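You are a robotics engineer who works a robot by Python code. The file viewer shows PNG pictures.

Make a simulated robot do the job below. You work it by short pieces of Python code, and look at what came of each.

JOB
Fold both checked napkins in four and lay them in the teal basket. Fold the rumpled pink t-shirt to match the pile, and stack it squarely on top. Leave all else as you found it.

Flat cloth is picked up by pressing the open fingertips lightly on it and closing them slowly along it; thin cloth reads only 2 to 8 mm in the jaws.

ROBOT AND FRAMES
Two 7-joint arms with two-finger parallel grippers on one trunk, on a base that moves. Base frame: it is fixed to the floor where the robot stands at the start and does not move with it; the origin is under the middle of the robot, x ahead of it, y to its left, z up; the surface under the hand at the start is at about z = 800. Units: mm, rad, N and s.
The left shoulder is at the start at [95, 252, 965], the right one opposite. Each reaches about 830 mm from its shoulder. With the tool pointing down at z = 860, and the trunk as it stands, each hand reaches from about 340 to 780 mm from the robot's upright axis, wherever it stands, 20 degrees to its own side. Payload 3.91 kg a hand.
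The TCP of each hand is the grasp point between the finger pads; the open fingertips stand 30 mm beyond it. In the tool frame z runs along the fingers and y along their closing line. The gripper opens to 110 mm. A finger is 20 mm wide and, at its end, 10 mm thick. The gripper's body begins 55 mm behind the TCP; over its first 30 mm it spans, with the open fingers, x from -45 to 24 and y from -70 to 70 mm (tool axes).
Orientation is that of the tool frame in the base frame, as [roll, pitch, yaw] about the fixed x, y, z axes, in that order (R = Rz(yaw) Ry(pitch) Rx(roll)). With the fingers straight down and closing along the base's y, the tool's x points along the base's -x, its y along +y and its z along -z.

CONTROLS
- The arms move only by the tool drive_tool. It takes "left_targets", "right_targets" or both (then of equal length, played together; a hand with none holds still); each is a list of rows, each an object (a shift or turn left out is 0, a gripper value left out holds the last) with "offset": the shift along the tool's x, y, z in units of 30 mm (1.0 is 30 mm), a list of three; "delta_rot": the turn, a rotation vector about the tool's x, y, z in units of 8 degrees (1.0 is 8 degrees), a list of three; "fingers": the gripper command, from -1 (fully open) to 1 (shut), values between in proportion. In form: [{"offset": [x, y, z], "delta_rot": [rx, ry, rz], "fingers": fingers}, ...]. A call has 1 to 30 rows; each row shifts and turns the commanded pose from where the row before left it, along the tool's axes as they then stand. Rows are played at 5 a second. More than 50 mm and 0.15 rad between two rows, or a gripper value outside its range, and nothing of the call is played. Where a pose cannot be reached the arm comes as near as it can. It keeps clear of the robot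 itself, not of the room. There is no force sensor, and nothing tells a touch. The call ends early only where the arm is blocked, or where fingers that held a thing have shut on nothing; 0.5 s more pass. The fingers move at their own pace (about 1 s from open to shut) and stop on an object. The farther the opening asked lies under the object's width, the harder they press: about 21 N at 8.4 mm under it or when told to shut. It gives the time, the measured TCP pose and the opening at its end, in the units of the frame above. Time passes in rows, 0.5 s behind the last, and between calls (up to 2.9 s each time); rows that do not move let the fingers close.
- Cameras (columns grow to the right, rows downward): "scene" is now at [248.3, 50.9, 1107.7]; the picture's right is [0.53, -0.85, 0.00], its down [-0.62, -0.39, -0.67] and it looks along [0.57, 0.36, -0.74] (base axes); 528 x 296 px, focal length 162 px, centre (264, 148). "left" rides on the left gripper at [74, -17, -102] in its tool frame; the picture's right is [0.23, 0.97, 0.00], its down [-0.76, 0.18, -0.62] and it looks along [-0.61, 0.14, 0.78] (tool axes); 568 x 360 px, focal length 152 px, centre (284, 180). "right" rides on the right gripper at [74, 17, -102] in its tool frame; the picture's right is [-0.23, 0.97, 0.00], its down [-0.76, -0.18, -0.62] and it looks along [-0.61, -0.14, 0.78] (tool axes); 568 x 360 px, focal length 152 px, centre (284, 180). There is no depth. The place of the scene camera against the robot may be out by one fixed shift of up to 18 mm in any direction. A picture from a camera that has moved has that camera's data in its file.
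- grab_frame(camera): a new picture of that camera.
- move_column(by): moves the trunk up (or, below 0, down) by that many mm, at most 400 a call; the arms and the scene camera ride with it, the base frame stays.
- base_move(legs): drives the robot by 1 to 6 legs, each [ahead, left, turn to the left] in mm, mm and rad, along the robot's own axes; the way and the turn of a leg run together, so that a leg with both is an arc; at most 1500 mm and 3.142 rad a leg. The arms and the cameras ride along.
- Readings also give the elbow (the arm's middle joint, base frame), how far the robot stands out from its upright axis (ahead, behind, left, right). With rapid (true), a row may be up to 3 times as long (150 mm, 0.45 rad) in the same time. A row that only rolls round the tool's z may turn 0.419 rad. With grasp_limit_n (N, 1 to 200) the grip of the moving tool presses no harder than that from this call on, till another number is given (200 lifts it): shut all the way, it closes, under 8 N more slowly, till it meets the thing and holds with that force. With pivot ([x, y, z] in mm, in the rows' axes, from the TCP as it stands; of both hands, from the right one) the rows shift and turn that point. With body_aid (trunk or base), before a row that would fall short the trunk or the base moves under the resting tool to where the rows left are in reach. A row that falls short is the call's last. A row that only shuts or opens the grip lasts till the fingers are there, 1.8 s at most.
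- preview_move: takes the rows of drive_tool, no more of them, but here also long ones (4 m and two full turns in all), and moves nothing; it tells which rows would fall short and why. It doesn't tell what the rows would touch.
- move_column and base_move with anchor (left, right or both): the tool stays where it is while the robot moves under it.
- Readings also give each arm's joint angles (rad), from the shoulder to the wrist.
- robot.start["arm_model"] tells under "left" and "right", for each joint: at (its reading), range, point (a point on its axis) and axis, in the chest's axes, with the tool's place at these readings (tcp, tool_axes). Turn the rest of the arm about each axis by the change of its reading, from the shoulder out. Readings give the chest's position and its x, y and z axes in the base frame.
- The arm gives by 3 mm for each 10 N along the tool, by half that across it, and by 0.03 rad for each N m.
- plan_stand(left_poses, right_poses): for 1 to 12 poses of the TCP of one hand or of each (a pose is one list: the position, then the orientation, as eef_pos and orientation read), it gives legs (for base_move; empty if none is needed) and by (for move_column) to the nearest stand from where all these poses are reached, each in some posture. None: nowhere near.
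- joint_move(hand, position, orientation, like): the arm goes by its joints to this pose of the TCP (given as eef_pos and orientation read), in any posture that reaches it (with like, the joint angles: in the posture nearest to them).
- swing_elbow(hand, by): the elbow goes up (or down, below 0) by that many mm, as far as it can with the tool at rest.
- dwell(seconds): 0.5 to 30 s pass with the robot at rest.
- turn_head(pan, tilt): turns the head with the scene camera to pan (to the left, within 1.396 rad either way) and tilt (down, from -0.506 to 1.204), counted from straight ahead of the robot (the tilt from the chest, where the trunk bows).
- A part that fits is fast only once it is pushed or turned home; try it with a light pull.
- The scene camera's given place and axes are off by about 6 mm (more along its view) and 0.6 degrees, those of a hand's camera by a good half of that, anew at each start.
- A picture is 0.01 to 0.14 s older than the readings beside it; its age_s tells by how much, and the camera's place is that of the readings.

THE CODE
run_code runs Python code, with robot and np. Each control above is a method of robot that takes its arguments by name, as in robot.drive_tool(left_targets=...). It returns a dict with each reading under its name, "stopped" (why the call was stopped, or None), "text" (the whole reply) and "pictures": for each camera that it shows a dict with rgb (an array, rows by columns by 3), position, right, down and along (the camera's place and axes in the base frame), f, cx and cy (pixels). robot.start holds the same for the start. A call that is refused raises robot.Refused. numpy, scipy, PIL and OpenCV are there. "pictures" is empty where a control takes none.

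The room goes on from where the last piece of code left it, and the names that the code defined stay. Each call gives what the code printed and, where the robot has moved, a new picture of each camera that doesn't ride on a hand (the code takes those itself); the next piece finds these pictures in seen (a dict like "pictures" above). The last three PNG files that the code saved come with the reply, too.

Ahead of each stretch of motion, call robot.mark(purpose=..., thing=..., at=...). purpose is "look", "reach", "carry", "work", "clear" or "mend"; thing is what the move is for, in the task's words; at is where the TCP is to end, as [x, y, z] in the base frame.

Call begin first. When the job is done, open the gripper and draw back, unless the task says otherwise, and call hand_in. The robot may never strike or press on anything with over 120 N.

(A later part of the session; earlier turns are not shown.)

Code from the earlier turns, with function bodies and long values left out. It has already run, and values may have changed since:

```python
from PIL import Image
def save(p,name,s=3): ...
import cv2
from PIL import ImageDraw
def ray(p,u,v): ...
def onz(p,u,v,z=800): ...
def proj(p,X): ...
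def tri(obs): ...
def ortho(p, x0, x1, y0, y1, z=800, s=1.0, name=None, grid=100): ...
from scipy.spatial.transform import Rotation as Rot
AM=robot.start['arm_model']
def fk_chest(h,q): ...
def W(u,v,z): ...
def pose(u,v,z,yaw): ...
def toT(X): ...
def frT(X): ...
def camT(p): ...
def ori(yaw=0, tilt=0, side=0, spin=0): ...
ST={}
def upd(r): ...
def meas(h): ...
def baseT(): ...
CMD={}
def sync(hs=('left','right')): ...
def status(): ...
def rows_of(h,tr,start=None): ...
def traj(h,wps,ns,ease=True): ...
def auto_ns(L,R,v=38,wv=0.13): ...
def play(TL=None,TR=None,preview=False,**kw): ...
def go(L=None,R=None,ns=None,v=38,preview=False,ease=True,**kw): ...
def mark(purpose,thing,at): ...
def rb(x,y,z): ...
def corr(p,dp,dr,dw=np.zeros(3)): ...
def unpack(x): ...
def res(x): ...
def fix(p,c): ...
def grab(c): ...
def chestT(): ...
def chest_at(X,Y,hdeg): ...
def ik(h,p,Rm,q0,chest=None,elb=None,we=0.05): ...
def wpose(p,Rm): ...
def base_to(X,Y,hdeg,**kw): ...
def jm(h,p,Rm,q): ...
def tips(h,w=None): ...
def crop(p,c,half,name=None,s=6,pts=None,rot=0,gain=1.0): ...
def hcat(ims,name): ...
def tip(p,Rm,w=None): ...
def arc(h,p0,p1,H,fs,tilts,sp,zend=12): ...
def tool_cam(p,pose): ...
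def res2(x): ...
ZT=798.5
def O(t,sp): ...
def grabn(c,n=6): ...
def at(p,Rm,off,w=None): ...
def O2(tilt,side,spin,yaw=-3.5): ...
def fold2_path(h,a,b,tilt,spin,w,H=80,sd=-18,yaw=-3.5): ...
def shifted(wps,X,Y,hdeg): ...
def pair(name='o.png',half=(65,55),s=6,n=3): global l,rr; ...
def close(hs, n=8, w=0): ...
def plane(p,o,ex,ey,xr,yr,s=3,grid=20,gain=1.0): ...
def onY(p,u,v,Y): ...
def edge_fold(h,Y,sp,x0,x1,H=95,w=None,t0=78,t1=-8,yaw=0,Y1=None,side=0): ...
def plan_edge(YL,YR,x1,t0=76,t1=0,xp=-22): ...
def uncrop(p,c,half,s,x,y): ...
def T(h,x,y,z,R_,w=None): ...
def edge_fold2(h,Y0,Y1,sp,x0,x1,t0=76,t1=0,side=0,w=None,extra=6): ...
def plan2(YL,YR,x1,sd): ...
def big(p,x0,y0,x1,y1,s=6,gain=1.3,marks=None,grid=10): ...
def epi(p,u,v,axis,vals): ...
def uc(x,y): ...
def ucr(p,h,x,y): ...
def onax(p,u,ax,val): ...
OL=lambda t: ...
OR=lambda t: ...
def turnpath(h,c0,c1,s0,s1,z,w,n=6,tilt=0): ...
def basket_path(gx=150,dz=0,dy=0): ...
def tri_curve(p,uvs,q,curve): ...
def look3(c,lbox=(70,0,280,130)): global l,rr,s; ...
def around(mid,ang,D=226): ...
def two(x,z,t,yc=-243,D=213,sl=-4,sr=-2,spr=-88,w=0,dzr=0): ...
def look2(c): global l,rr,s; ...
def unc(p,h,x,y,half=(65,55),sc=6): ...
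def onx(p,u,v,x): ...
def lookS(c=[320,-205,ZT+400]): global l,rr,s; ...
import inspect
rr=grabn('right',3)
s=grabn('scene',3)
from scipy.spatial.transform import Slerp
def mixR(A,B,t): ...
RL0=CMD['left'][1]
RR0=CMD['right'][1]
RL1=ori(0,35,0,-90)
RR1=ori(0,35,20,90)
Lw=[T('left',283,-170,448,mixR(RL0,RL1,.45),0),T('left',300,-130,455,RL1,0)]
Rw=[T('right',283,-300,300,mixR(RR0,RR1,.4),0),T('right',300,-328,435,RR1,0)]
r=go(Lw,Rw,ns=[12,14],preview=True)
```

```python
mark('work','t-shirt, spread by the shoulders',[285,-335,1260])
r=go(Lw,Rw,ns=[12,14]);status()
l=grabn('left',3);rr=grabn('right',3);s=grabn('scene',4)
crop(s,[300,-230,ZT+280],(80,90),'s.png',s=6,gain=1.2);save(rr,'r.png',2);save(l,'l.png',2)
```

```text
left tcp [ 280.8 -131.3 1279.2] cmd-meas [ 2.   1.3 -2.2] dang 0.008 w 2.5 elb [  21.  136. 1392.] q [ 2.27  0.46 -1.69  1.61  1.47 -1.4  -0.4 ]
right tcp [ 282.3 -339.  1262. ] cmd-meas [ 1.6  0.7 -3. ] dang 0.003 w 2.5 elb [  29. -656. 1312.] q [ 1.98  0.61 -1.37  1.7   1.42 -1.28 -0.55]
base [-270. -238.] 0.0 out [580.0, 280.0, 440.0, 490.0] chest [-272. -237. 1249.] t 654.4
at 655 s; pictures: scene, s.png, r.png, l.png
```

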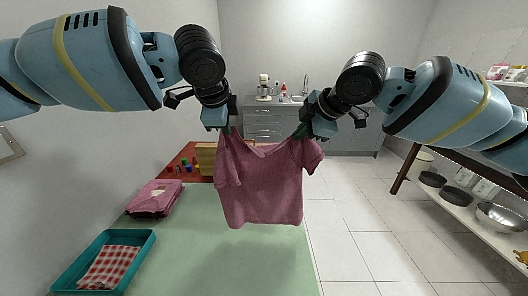

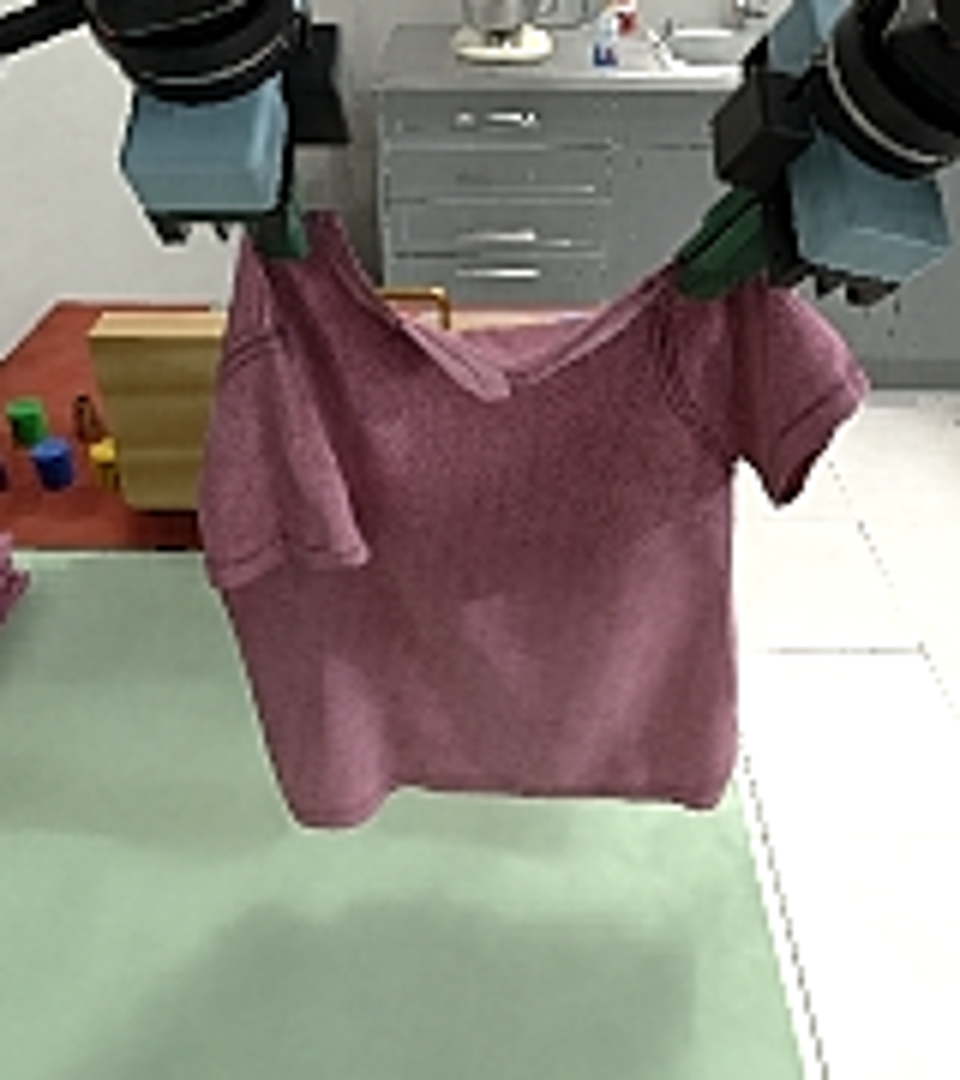

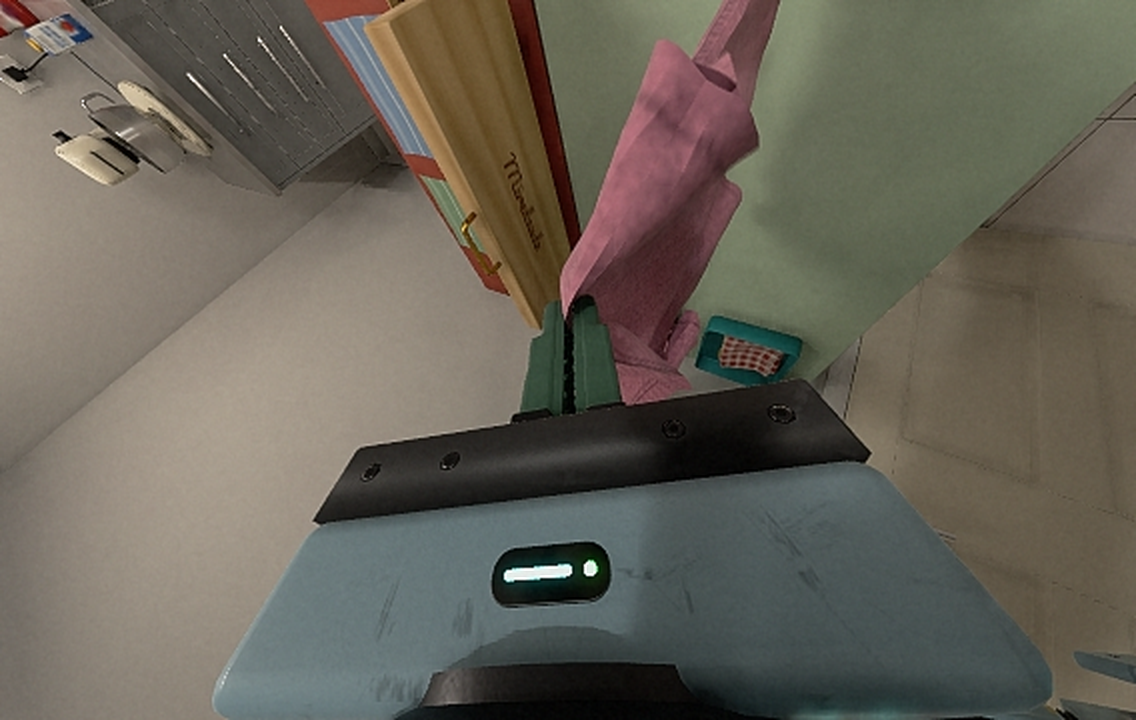

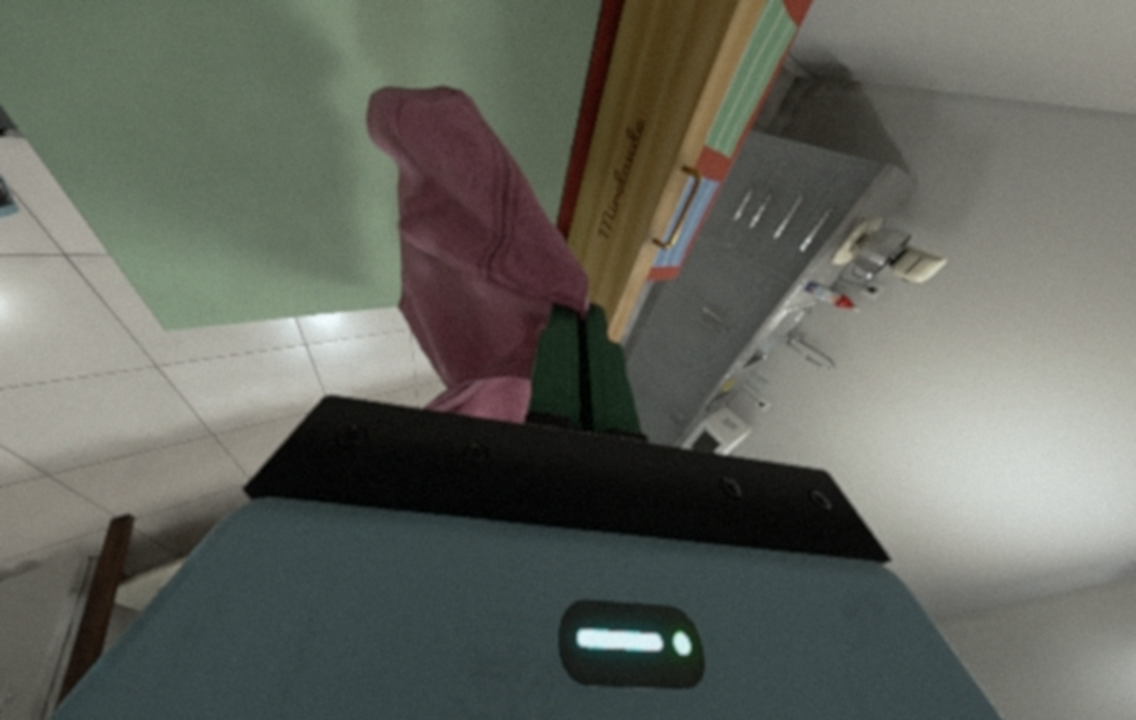

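```python
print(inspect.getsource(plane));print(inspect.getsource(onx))
s=grabn('scene',10)
def front(p,X,y0,y1,z0,z1,sc=2,name='f.png',gain=1.2):
    ys=np.arange(y1,y0,-1/sc);zs=np.arange(z1,z0,-1/sc);YY,ZZ=np.meshgrid(ys,zs)
    P_=np.stack([np.full(YY.size,X),YY.ravel(),ZZ.ravel()+ZT],1);uv=proj(p,P_).astype(np.float32)
    im=cv2.remap(np.clip(p['rgb']*gain,0,255).astype(np.uint8),uv[:,0].reshape(YY.shape)-.5,uv[:,1].reshape(YY.shape)-.5,cv2.INTER_CUBIC)
    I=Image.fromarray(im);D=ImageDraw.Draw(I,'RGBA')
    for y in range(-(-y0//50)*50,y1,50):D.line([((y1-y)*sc,0),((y1-y)*sc,I.height)],fill=(255,255,0,70));D.text(((y1-y)*sc+2,2),str(y),fill=(255,255,0))
    for z in range(-(-z0//50)*50,z1,50):D.line([(0,(z1-z)*sc),(I.width,(z1-z)*sc)],fill=(255,255,0,70));D.text((2,(z1-z)*sc+2),str(z),fill=(255,255,0))
    if name:I.save(name)
    return I
front(s,305,-450,-50,0,500,2);
```

```text
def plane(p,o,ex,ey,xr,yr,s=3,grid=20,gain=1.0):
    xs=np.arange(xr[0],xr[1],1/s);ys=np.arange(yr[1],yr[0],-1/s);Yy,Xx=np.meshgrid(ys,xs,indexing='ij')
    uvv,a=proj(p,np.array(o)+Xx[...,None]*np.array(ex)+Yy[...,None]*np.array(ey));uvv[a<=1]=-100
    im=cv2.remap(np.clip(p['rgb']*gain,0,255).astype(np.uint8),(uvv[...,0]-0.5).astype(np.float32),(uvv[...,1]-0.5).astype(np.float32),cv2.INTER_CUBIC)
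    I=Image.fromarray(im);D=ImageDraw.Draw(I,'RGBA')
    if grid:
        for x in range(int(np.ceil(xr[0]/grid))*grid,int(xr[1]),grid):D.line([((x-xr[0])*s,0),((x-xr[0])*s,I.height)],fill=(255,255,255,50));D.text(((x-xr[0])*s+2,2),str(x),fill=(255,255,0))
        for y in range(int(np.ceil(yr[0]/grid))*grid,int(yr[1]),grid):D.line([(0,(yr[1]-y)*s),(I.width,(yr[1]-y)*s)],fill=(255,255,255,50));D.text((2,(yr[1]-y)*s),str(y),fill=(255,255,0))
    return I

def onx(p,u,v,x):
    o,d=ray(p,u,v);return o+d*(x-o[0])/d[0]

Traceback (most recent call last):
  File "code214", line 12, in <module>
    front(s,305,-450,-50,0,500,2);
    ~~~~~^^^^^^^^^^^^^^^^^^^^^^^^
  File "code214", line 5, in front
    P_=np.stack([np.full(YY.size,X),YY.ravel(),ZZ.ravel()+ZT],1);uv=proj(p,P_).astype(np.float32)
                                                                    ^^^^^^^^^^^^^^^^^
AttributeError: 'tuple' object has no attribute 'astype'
at 656 s; pictures: none, as the robot has not moved
```

```python
def front(p,X,y0,y1,z0,z1,sc=2,gain=1.2,grid=25): return plane(p,[X,0,ZT],[0,-1,0],[0,0,1],(-y1,-y0),(z0,z1),sc,grid,gain)
front(s,305,-450,-50,0,500,2).save('f.png')
```

```text
at 656 s; pictures: f.png
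```

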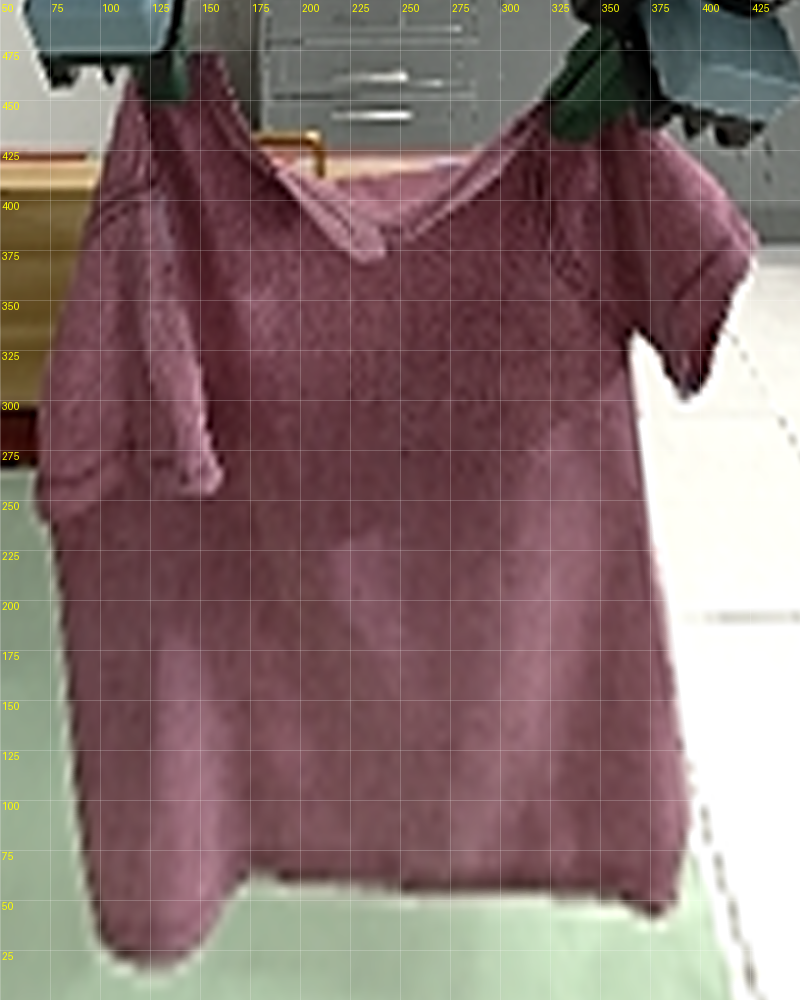

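```python
mark('carry','t-shirt, to lay it flat over the rim',[-40,-238,1260])
r=base_to(-480,-238,0);status()
Lw=[T('left',-40,-128,455,ori(0,18,0,-90),0)];Rw=[T('right',-40,-351,432,ori(0,18,25,90),0)]
r=go(Lw,Rw,ns=[12],preview=True);print(r['text'][:500])
```

```text
base stop: None
left tcp [  64.7 -130.  1278.2] cmd-meas [0. 0. 0.] dang 0.000 w 2.5 elb [-196.  137. 1392.] q [ 2.27  0.46 -1.69  1.61  1.46 -1.41 -0.4 ]
right tcp [  67.1 -338.1 1261.9] cmd-meas [0. 0. 0.] dang 0.000 w 2.5 elb [-185. -656. 1311.] q [ 1.98  0.62 -1.36  1.7   1.42 -1.28 -0.55]
base [-484. -237.] 0.4 out [580.0, 280.0, 440.0, 490.0] chest [-488. -238. 1249.] t 657.8
PREVIEW every row is in reach
every row is in reach
at 658 s; pictures: scene
```

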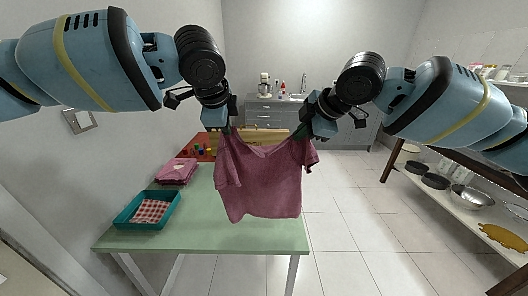

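```python
r=go(Lw,Rw,ns=[12])
r=upd(robot.move_column(by=-140));print(r['stopped']);sync();status()
r=upd(robot.turn_head(pan=0,tilt=0.9))
s=grabn('scene',6);l=grabn('left',2);rr=grabn('right',2)
crop(s,[-30,-238,ZT+120],(110,110),'s.png',s=5,gain=1.2);save(rr,'r.png',2);save(l,'l.png',2)
```

```text
None
left tcp [ -50.  -128.8 1142.4] cmd-meas [0. 0. 0.] dang 0.000 w 2.5 elb [-120.  143. 1180.] q [ 2.34  0.47 -1.09  1.94  1.68 -2.01 -0.09]
right tcp [ -49.5 -364.  1120.2] cmd-meas [0. 0. 0.] dang 0.000 w 2.5 elb [-137. -678. 1085.] q [ 1.99  0.67 -0.76  2.11  1.66 -1.77 -0.22]
base [-484. -237.] 0.4 out [480.0, 300.0, 450.0, 520.0] chest [-432. -237. 1103.] t 666.2
at 668 s; pictures: scene, s.png, r.png, l.png
```

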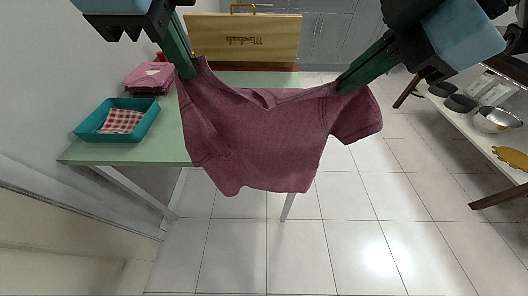

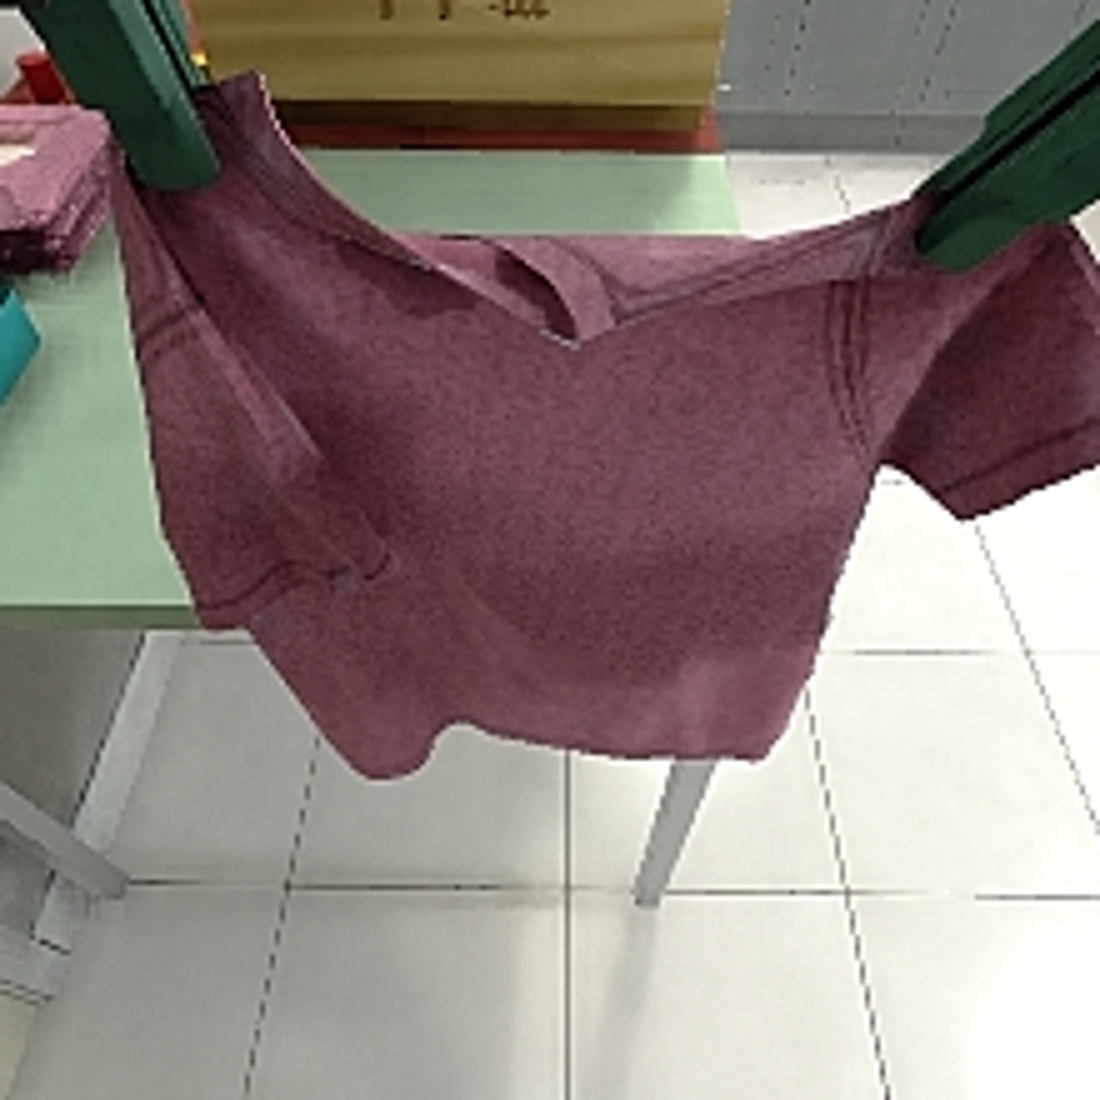

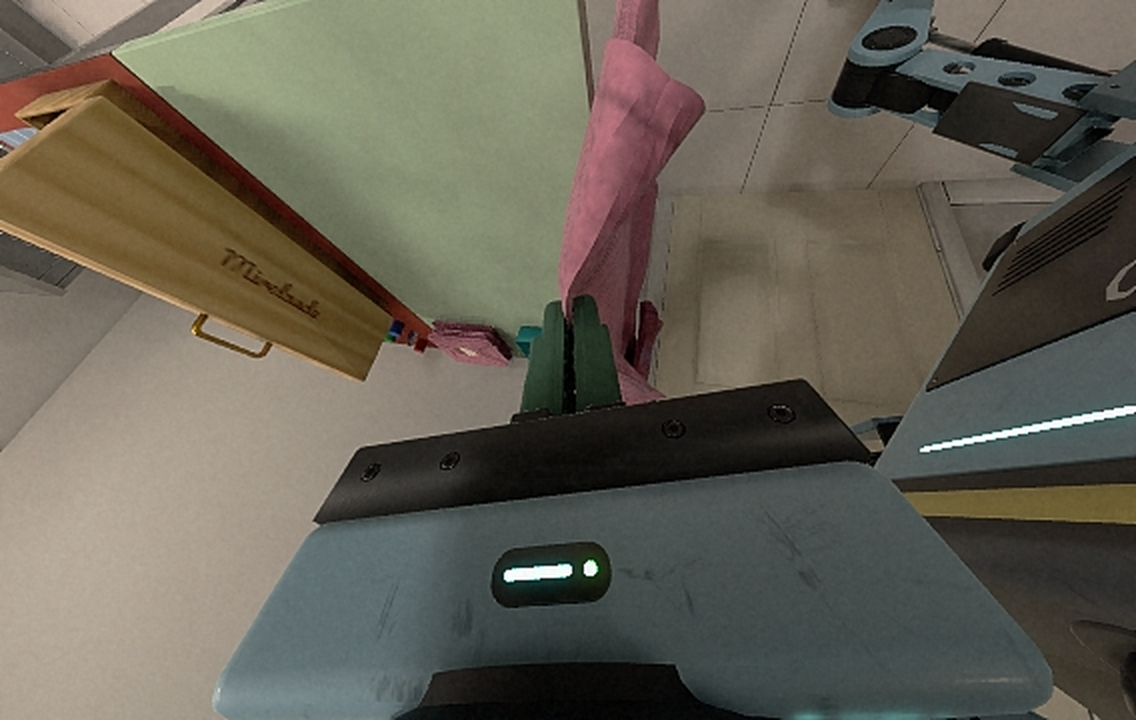

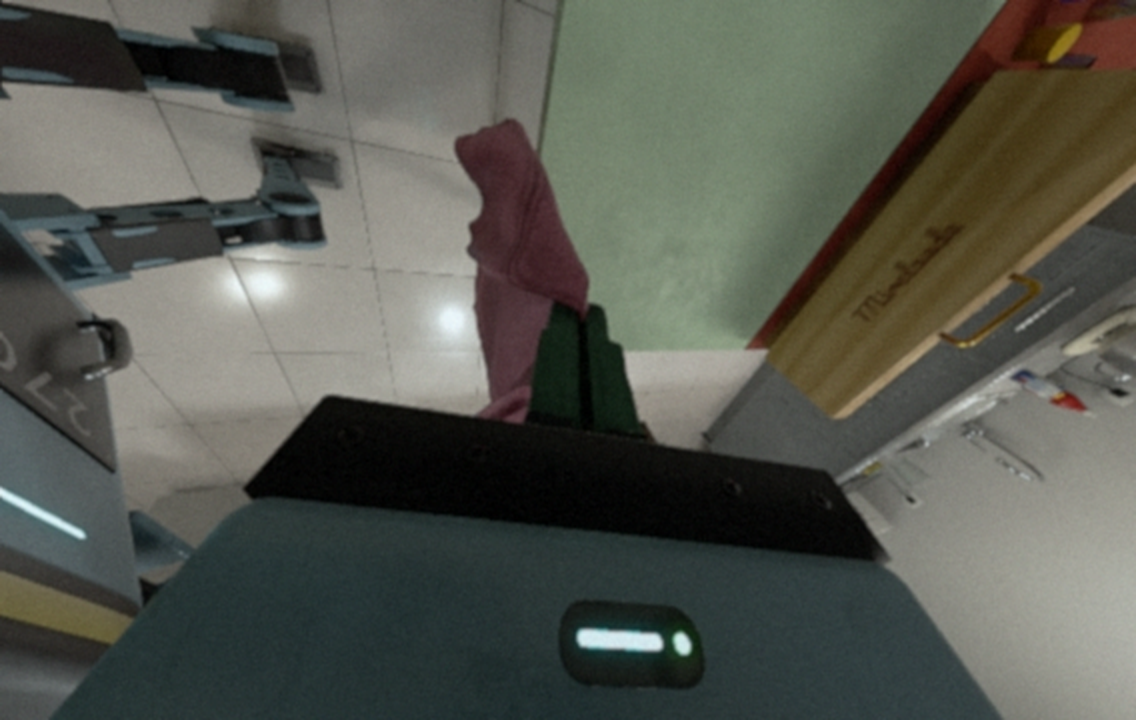

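```python
mark('work','t-shirt, drawn flat over the rim',[200,-238,880])
Lw=[T('left',40,-128,215,ori(0,14,0,-90),0),T('left',215,-128,60,ori(0,8,0,-90),0)]
Rw=[T('right',36,-351,200,ori(0,14,25,90),0),T('right',201,-351,54,ori(0,8,22,90),0)]
r=go(Lw,Rw,ns=[8,14],preview=True);print(r['text'][:500])
if 'every row' in r['text']:
    r=go(Lw,Rw,ns=[8,14]);status()
    s=grabn('scene',6);l=grabn('left',2);rr=grabn('right',2)
    crop(s,[80,-238,ZT],(80,70),'s.png',s=7,gain=1.2);save(rr,'r.png',2);save(l,'l.png',2)
```

```text
PREVIEW every row is in reach
every row is in reach
left tcp [ 211.9 -129.   887.5] cmd-meas [-1.1  1.  -0.4] dang 0.008 w 2.5 elb [ -82.   26. 1080.] q [ 2.05  0.12 -1.53  0.74  1.44 -1.44 -0.95]
right tcp [ 198.1 -362.3  881.9] cmd-meas [-0.9  0.   0.5] dang 0.008 w 2.5 elb [-101. -570. 1008.] q [ 1.78  0.32 -1.01  1.01  1.32 -1.45 -1.03]
base [-484. -237.] 0.4 out [750.0, 300.0, 330.0, 420.0] chest [-432. -238. 1103.] t 672.4
at 673 s; pictures: scene, s.png, r.png, l.png
```

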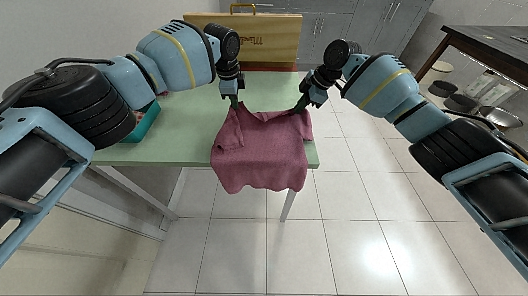

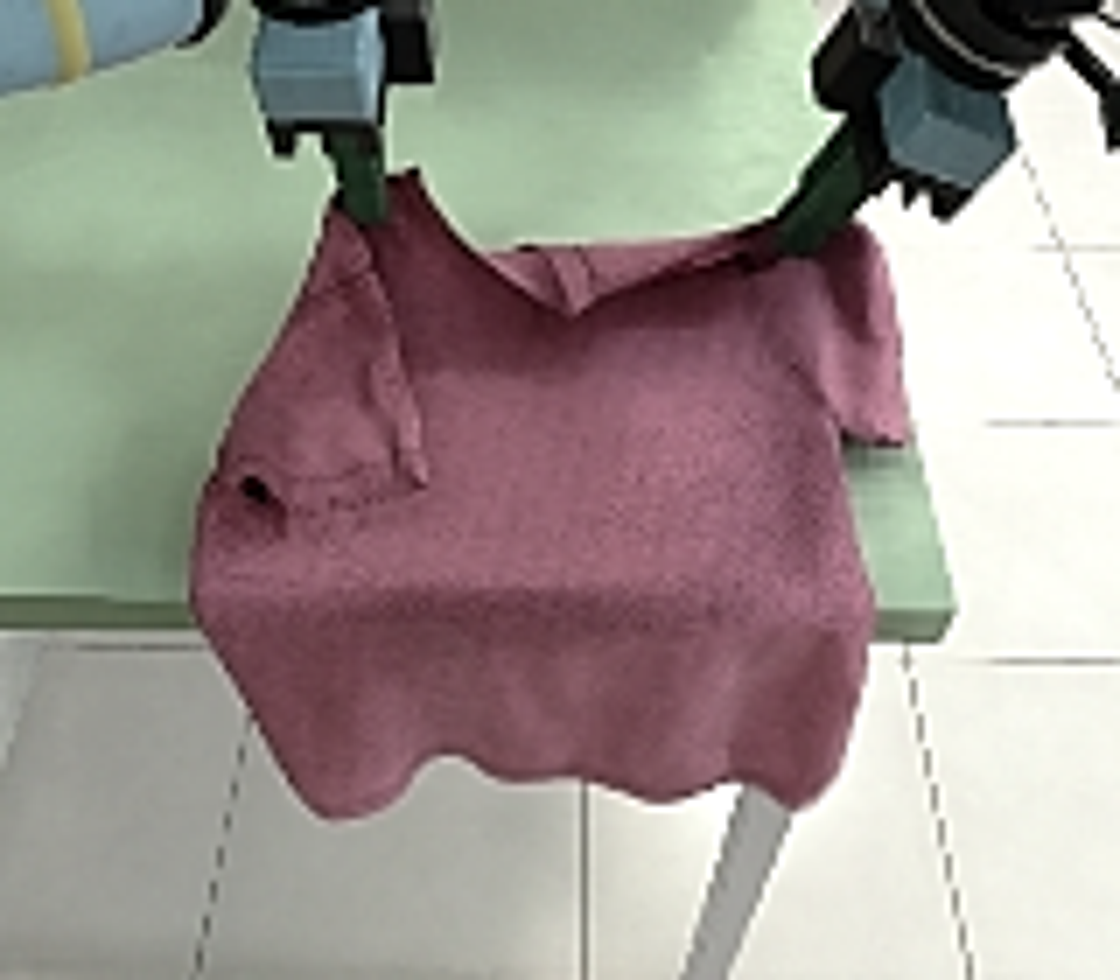

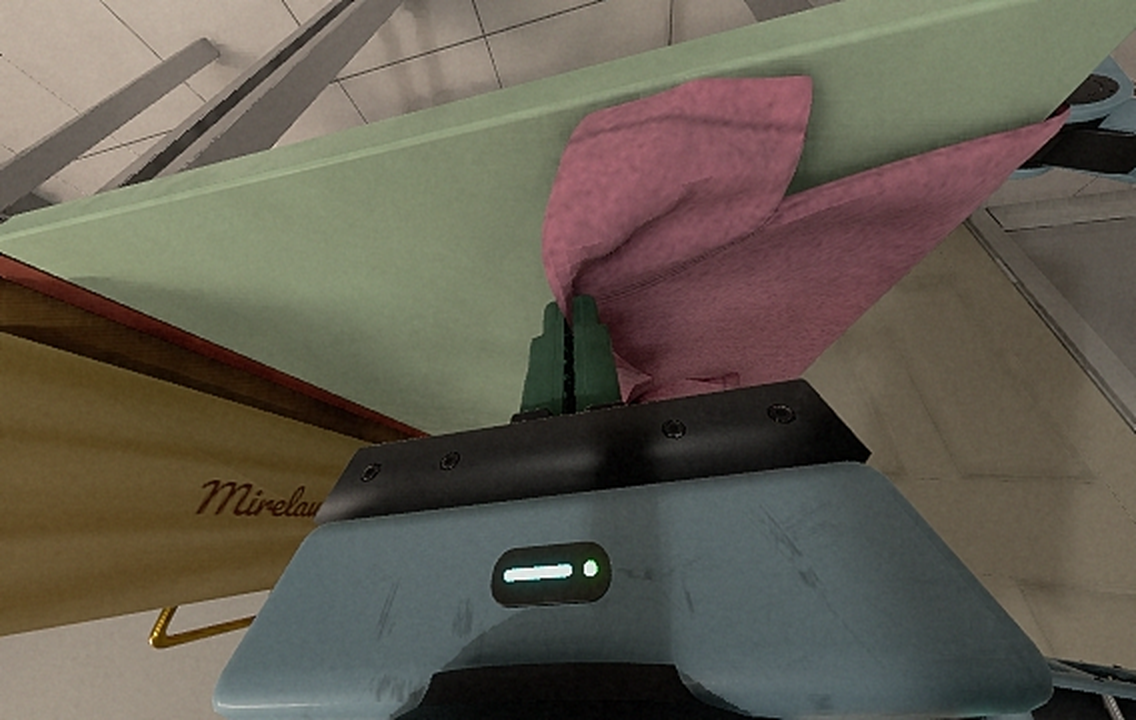

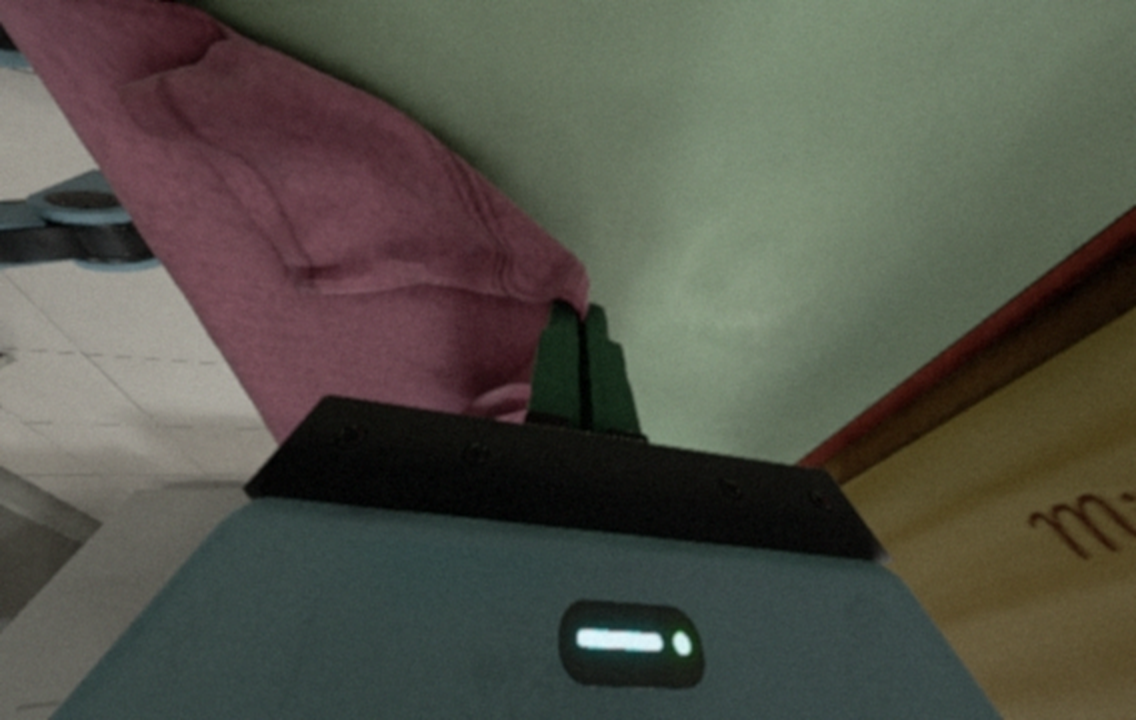

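```python
mark('work','t-shirt, drawn flat over the rim',[362,-238,880])
r=base_to(-334,-238,0);status()
s=grabn('scene',8);l=grabn('left',2);rr=grabn('right',2)
crop(s,[150,-238,ZT],(80,70),'s.png',s=7,gain=1.2)
ortho(s,-80,460,-460,0,ZT+2,2,'o.png',20);
```

```text
base stop: None
left tcp [ 364.8 -133.3  886.8] cmd-meas [0. 0. 0.] dang 0.000 w 2.5 elb [  70.   24. 1080.] q [ 2.06  0.12 -1.53  0.75  1.44 -1.44 -0.95]
right tcp [ 348.9 -367.6  880.5] cmd-meas [0. 0. 0.] dang 0.000 w 2.5 elb [  49. -574. 1008.] q [ 1.78  0.33 -1.01  1.01  1.31 -1.45 -1.03]
base [-335. -242.] -0.2 out [750.0, 300.0, 330.0, 420.0] chest [-280. -238. 1103.] t 674.9
at 675 s; pictures: scene, s.png, o.png
```

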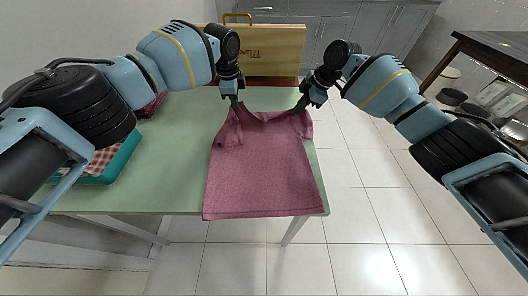

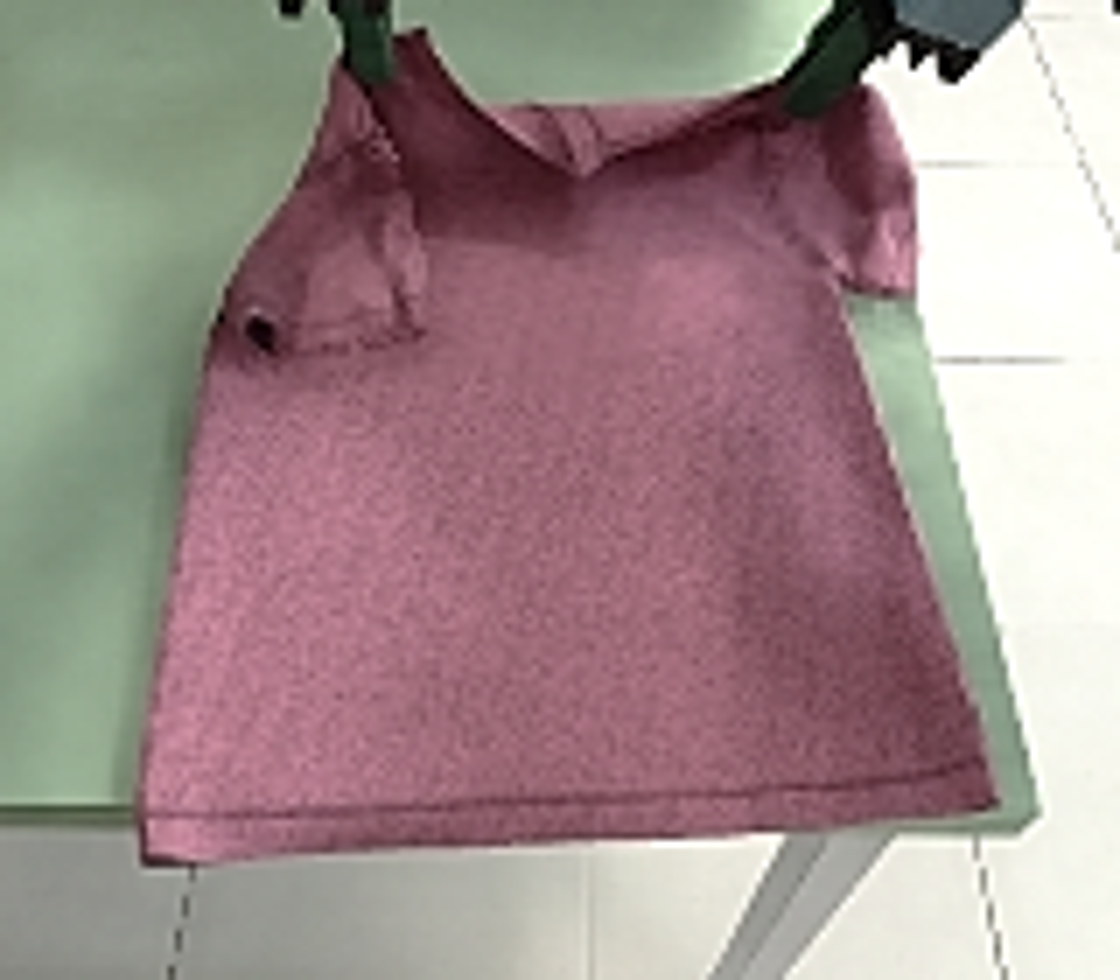

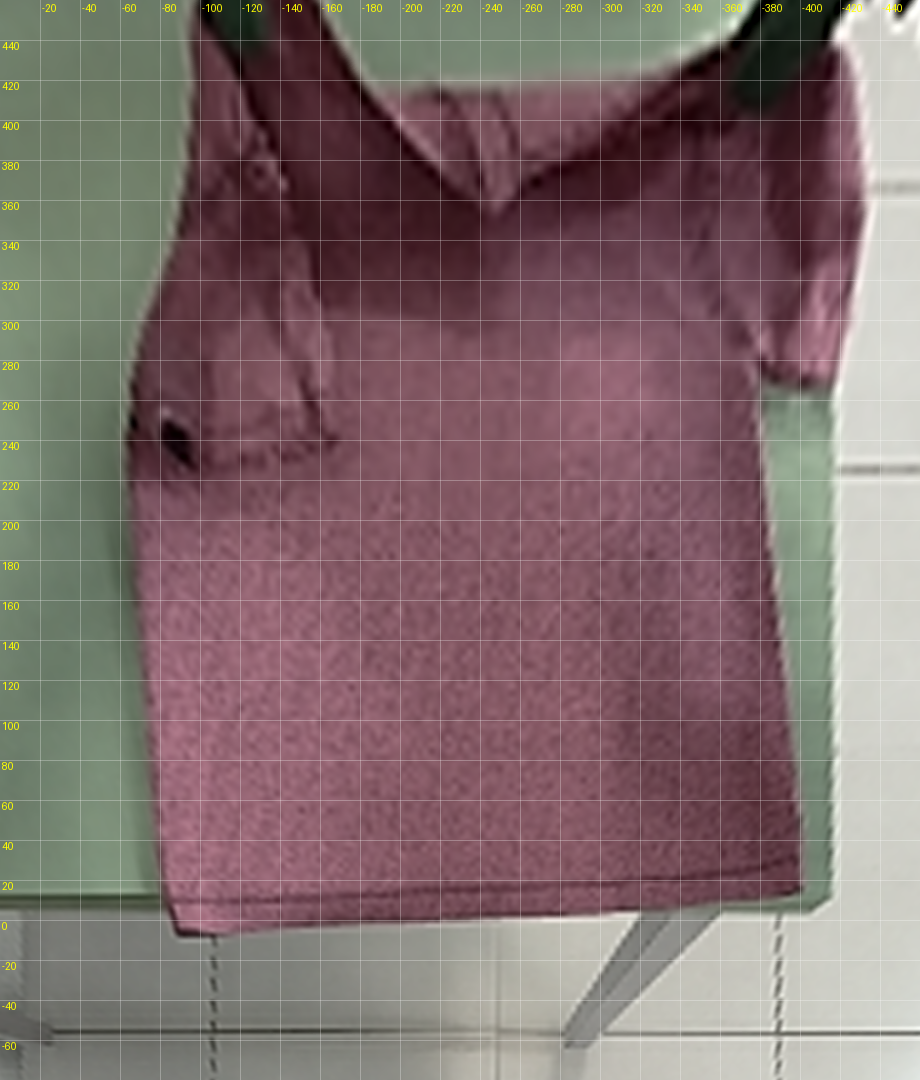

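```python
l=grabn('left',6);rr=grabn('right',4)
big(l,40,0,320,220,s=5,gain=1.7).save('l.png')
save(rr,'r.png',2)
hcat([ortho(l,160,420,-260,-20,ZT+8,3,None,20),ortho(s,160,420,-260,-20,ZT+8,3,None,20)],'o.png');
```

```text
at 675 s; pictures: l.png, r.png, o.png
```

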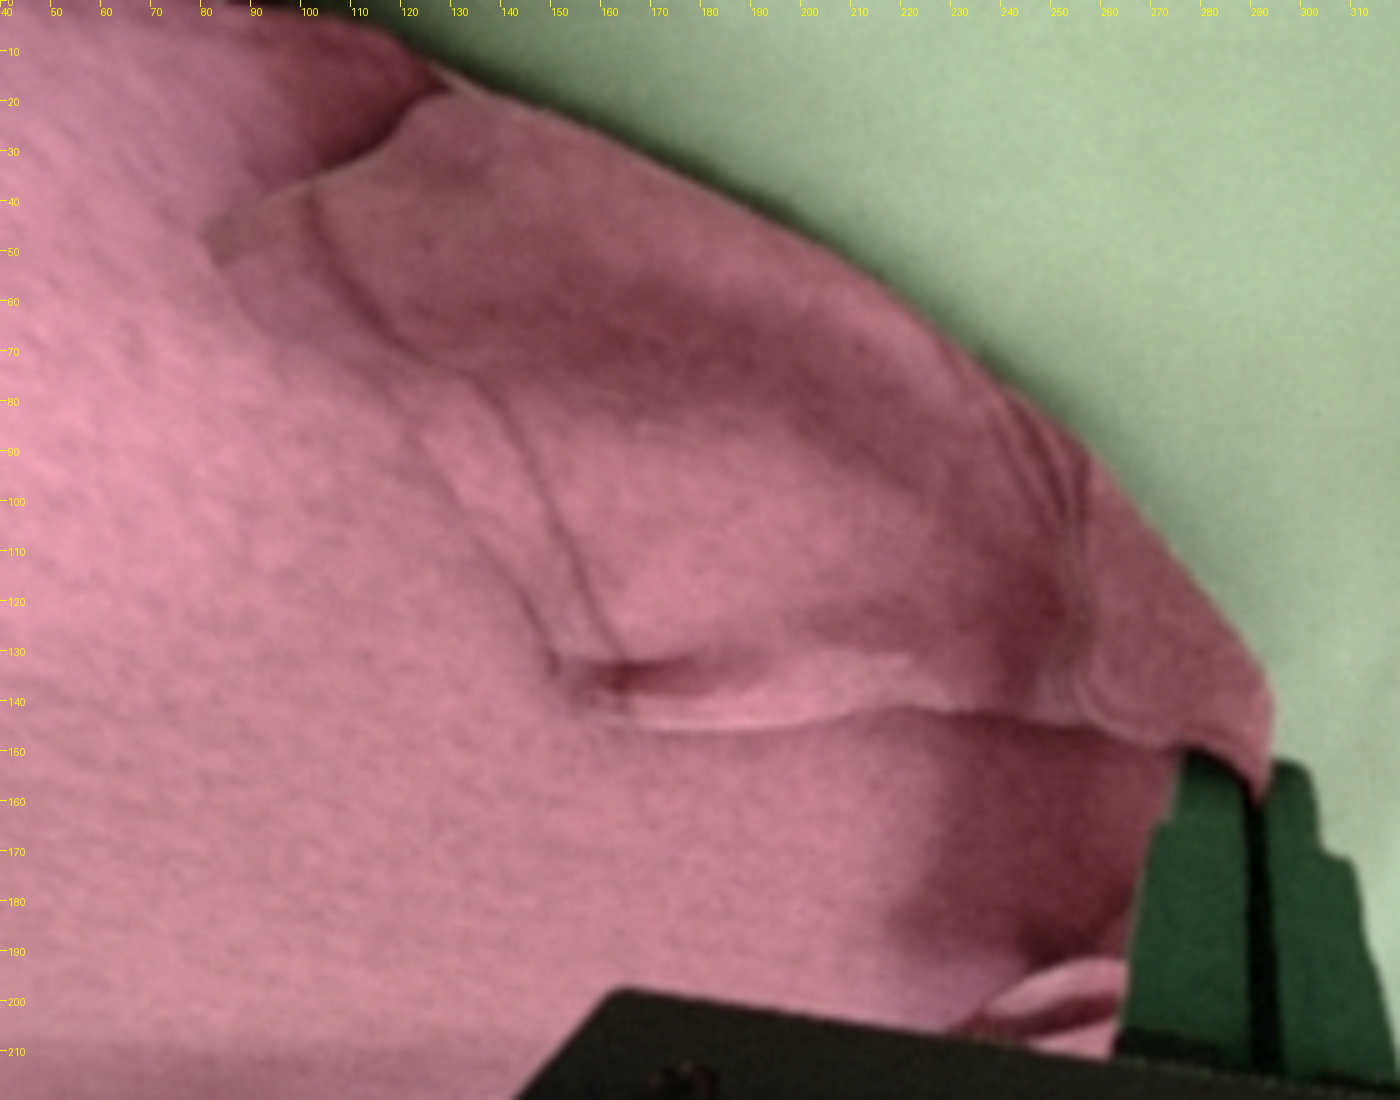

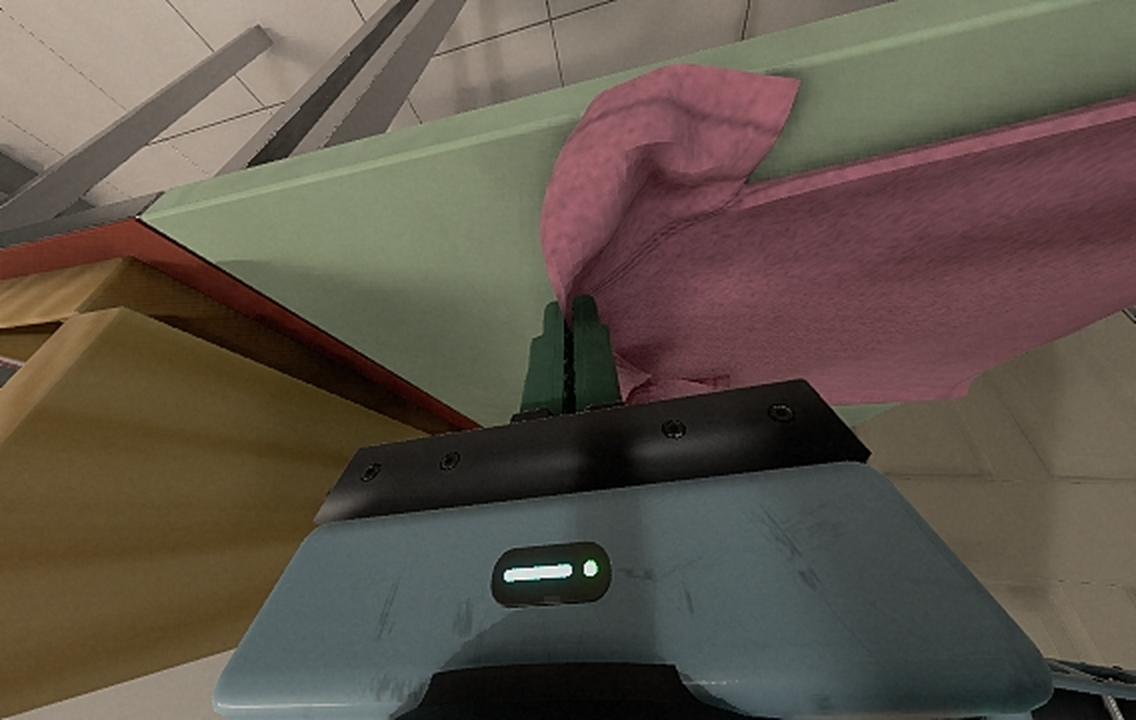

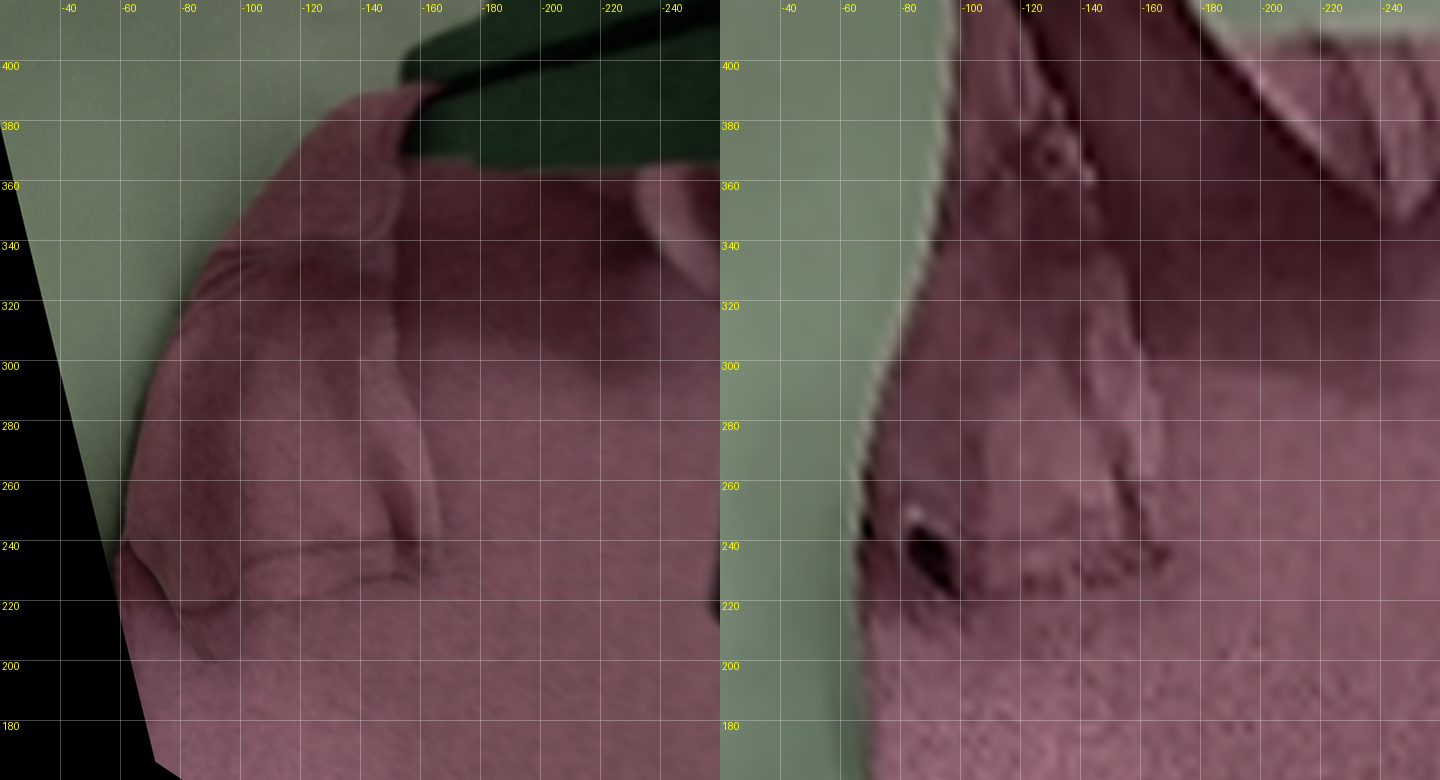

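```python
Lw=[T('left',386,-133,10,ori(0,6,0,-90),0),T('left',386,-133,9.5,ori(0,6,0,-90),15),T('left',408,-133,10,ori(0,10,0,-90),15),T('left',400,-133,70,ori(0,12,0,-90),20)]
Rw=[T('right',369,-357,12,ori(0,6,12,90),0),(None,),(None,),(None,)]
r=go(Lw,Rw,ns=[7,3,4,4],preview=True);print(r['text'][:500])
# where the left would pinch the hem corner
qL=np.array(ST['left_joint angles'])
for sp,y,z in((-90,-385,0),(0,-332,45),(90,-280,10)):
    p,Rm,_=T('left',30,y,z,ori(0,0,0,sp));qL,e,el=ik('left',p,Rm,qL);print(sp,qL.round(2),round(e,1),el.round())
qR=np.array(ST['right_joint angles'])
for sp,y,z in((90,-357,10),(45,-340,40),(0,-300,55),(-45,-260,40),(-90,-244,10)):
    p,Rm,_=T('right',369,y,z,ori(0,6,0,sp));qR,e,el=ik('right',p,Rm,qR);print(sp,qR.round(2),round(e,1),el.round())
```

```text
PREVIEW left hand would fall short: row 7, 12, 13 (row 7: the arm is stretched; short by 4.0 mm and 0.0 rad; another posture of the arm reaches the last pose; with body_aid the robot looks for a place from which the rows are in reach)
left hand would fall short: row 7, 12, 13 (row 7: the arm is stretched; short by 4.0 mm and 0.0 rad; another posture of the arm reaches the last pose; with body_aid the robot looks for a place from which the rows are in reach)
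-90 [ 1.9  -0.19 -1.62  1.54  1.38 -1.55  0.17] 0.0 [  53.  -77. 1029.]
0 [ 1.87 -0.04 -1.46  1.76  1.36 -1.73  1.77] 0.0 [  61.  -28. 1021.]
90 [ 1.4   0.07 -1.13  1.89  0.96 -2.    2.99] 27.4 [  1.   9. 887.]
90 [ 1.89  0.08 -1.21  0.65  1.12 -1.51 -1.05] 0.0 [  66. -487. 1033.]
45 [ 1.92  0.03 -1.15  0.62  1.07 -1.57 -0.25] 0.0 [  68. -473. 1045.]
0 [ 1.97 -0.11 -1.1   0.44  1.03 -1.56  0.5 ] 0.0 [  64. -425. 1064.]
-45 [ 2.   -0.28 -1.09  0.19  1.01 -1.45  1.23] 6.2 [  50. -372. 1076.]
-90 [ 1.95 -0.3  -1.09  0.19  0.98 -1.39  2.04] 12.1 [  46. -365. 1060.]
at 675 s; pictures: scene
```

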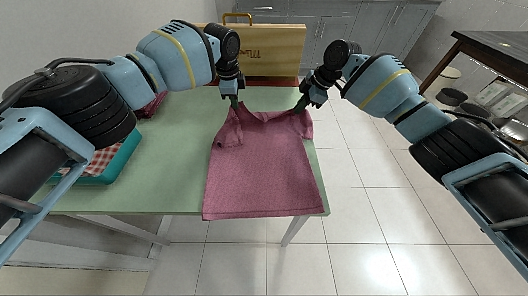

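```python
cp,Cc=chestT();print(cp,Cc.round(3))
print(robot.start['chest'] if 'chest' in robot.start else [k for k in robot.start])
for h in('left','right'):
    a,b,pts,_=fk_chest(h,np.array(ST[h+'_joint angles']));print(h,[(Cc@p+cp).round() for p in pts]);print(AM[h]['range'])
```

```text
[-279.62702448 -237.67760041 1103.1       ] [[ 0.863  0.001  0.505]
 [-0.001  1.    -0.   ]
 [-0.505  0.     0.863]]
['stopped', 'text', 'clock', 'left_eef_pos', 'left_orientation', 'left_grip_width', 'left_joint angles', 'left_elbow', 'right_eef_pos', 'right_orientation', 'right_grip_width', 'right_joint angles', 'right_elbow', 'trunk travel left (down, up)', 'robot x, y, heading', 'stands out', 'chest position', 'chest axes', 'head pan, tilt', 'pictures', 'arm_model']
left [array([-262.,  -56., 1093.]), array([-262.,   14., 1093.]), array([-163.,   26., 1089.]), array([  72.,   24., 1080.]), array([ 169.,   -9., 1077.]), array([ 338., -132., 1075.]), array([ 346., -132., 1021.])]
[[-1.15192, 2.96706], [-0.40143, 2.56563], [-2.56563, 2.56563], [0.03491, 2.51327], [-2.86234, 2.86234], [-2.00713, 2.00713], [-3.00197, 3.00197]]
right [array([-262., -420., 1093.]), array([-263., -490., 1093.]), array([-173., -522., 1064.]), array([  50., -572., 1008.]), array([ 148., -543., 1014.]), array([ 323., -437., 1056.]), array([ 331., -417., 1006.])]
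[[-1.15192, 2.96706], [-0.40143, 2.56563], [-2.56563, 2.56563], [0.03491, 2.51327], [-2.86234, 2.86234], [-2.00713, 2.00713], [-3.00197, 3.00197]]
at 675 s; pictures: none, as the robot has not moved
```

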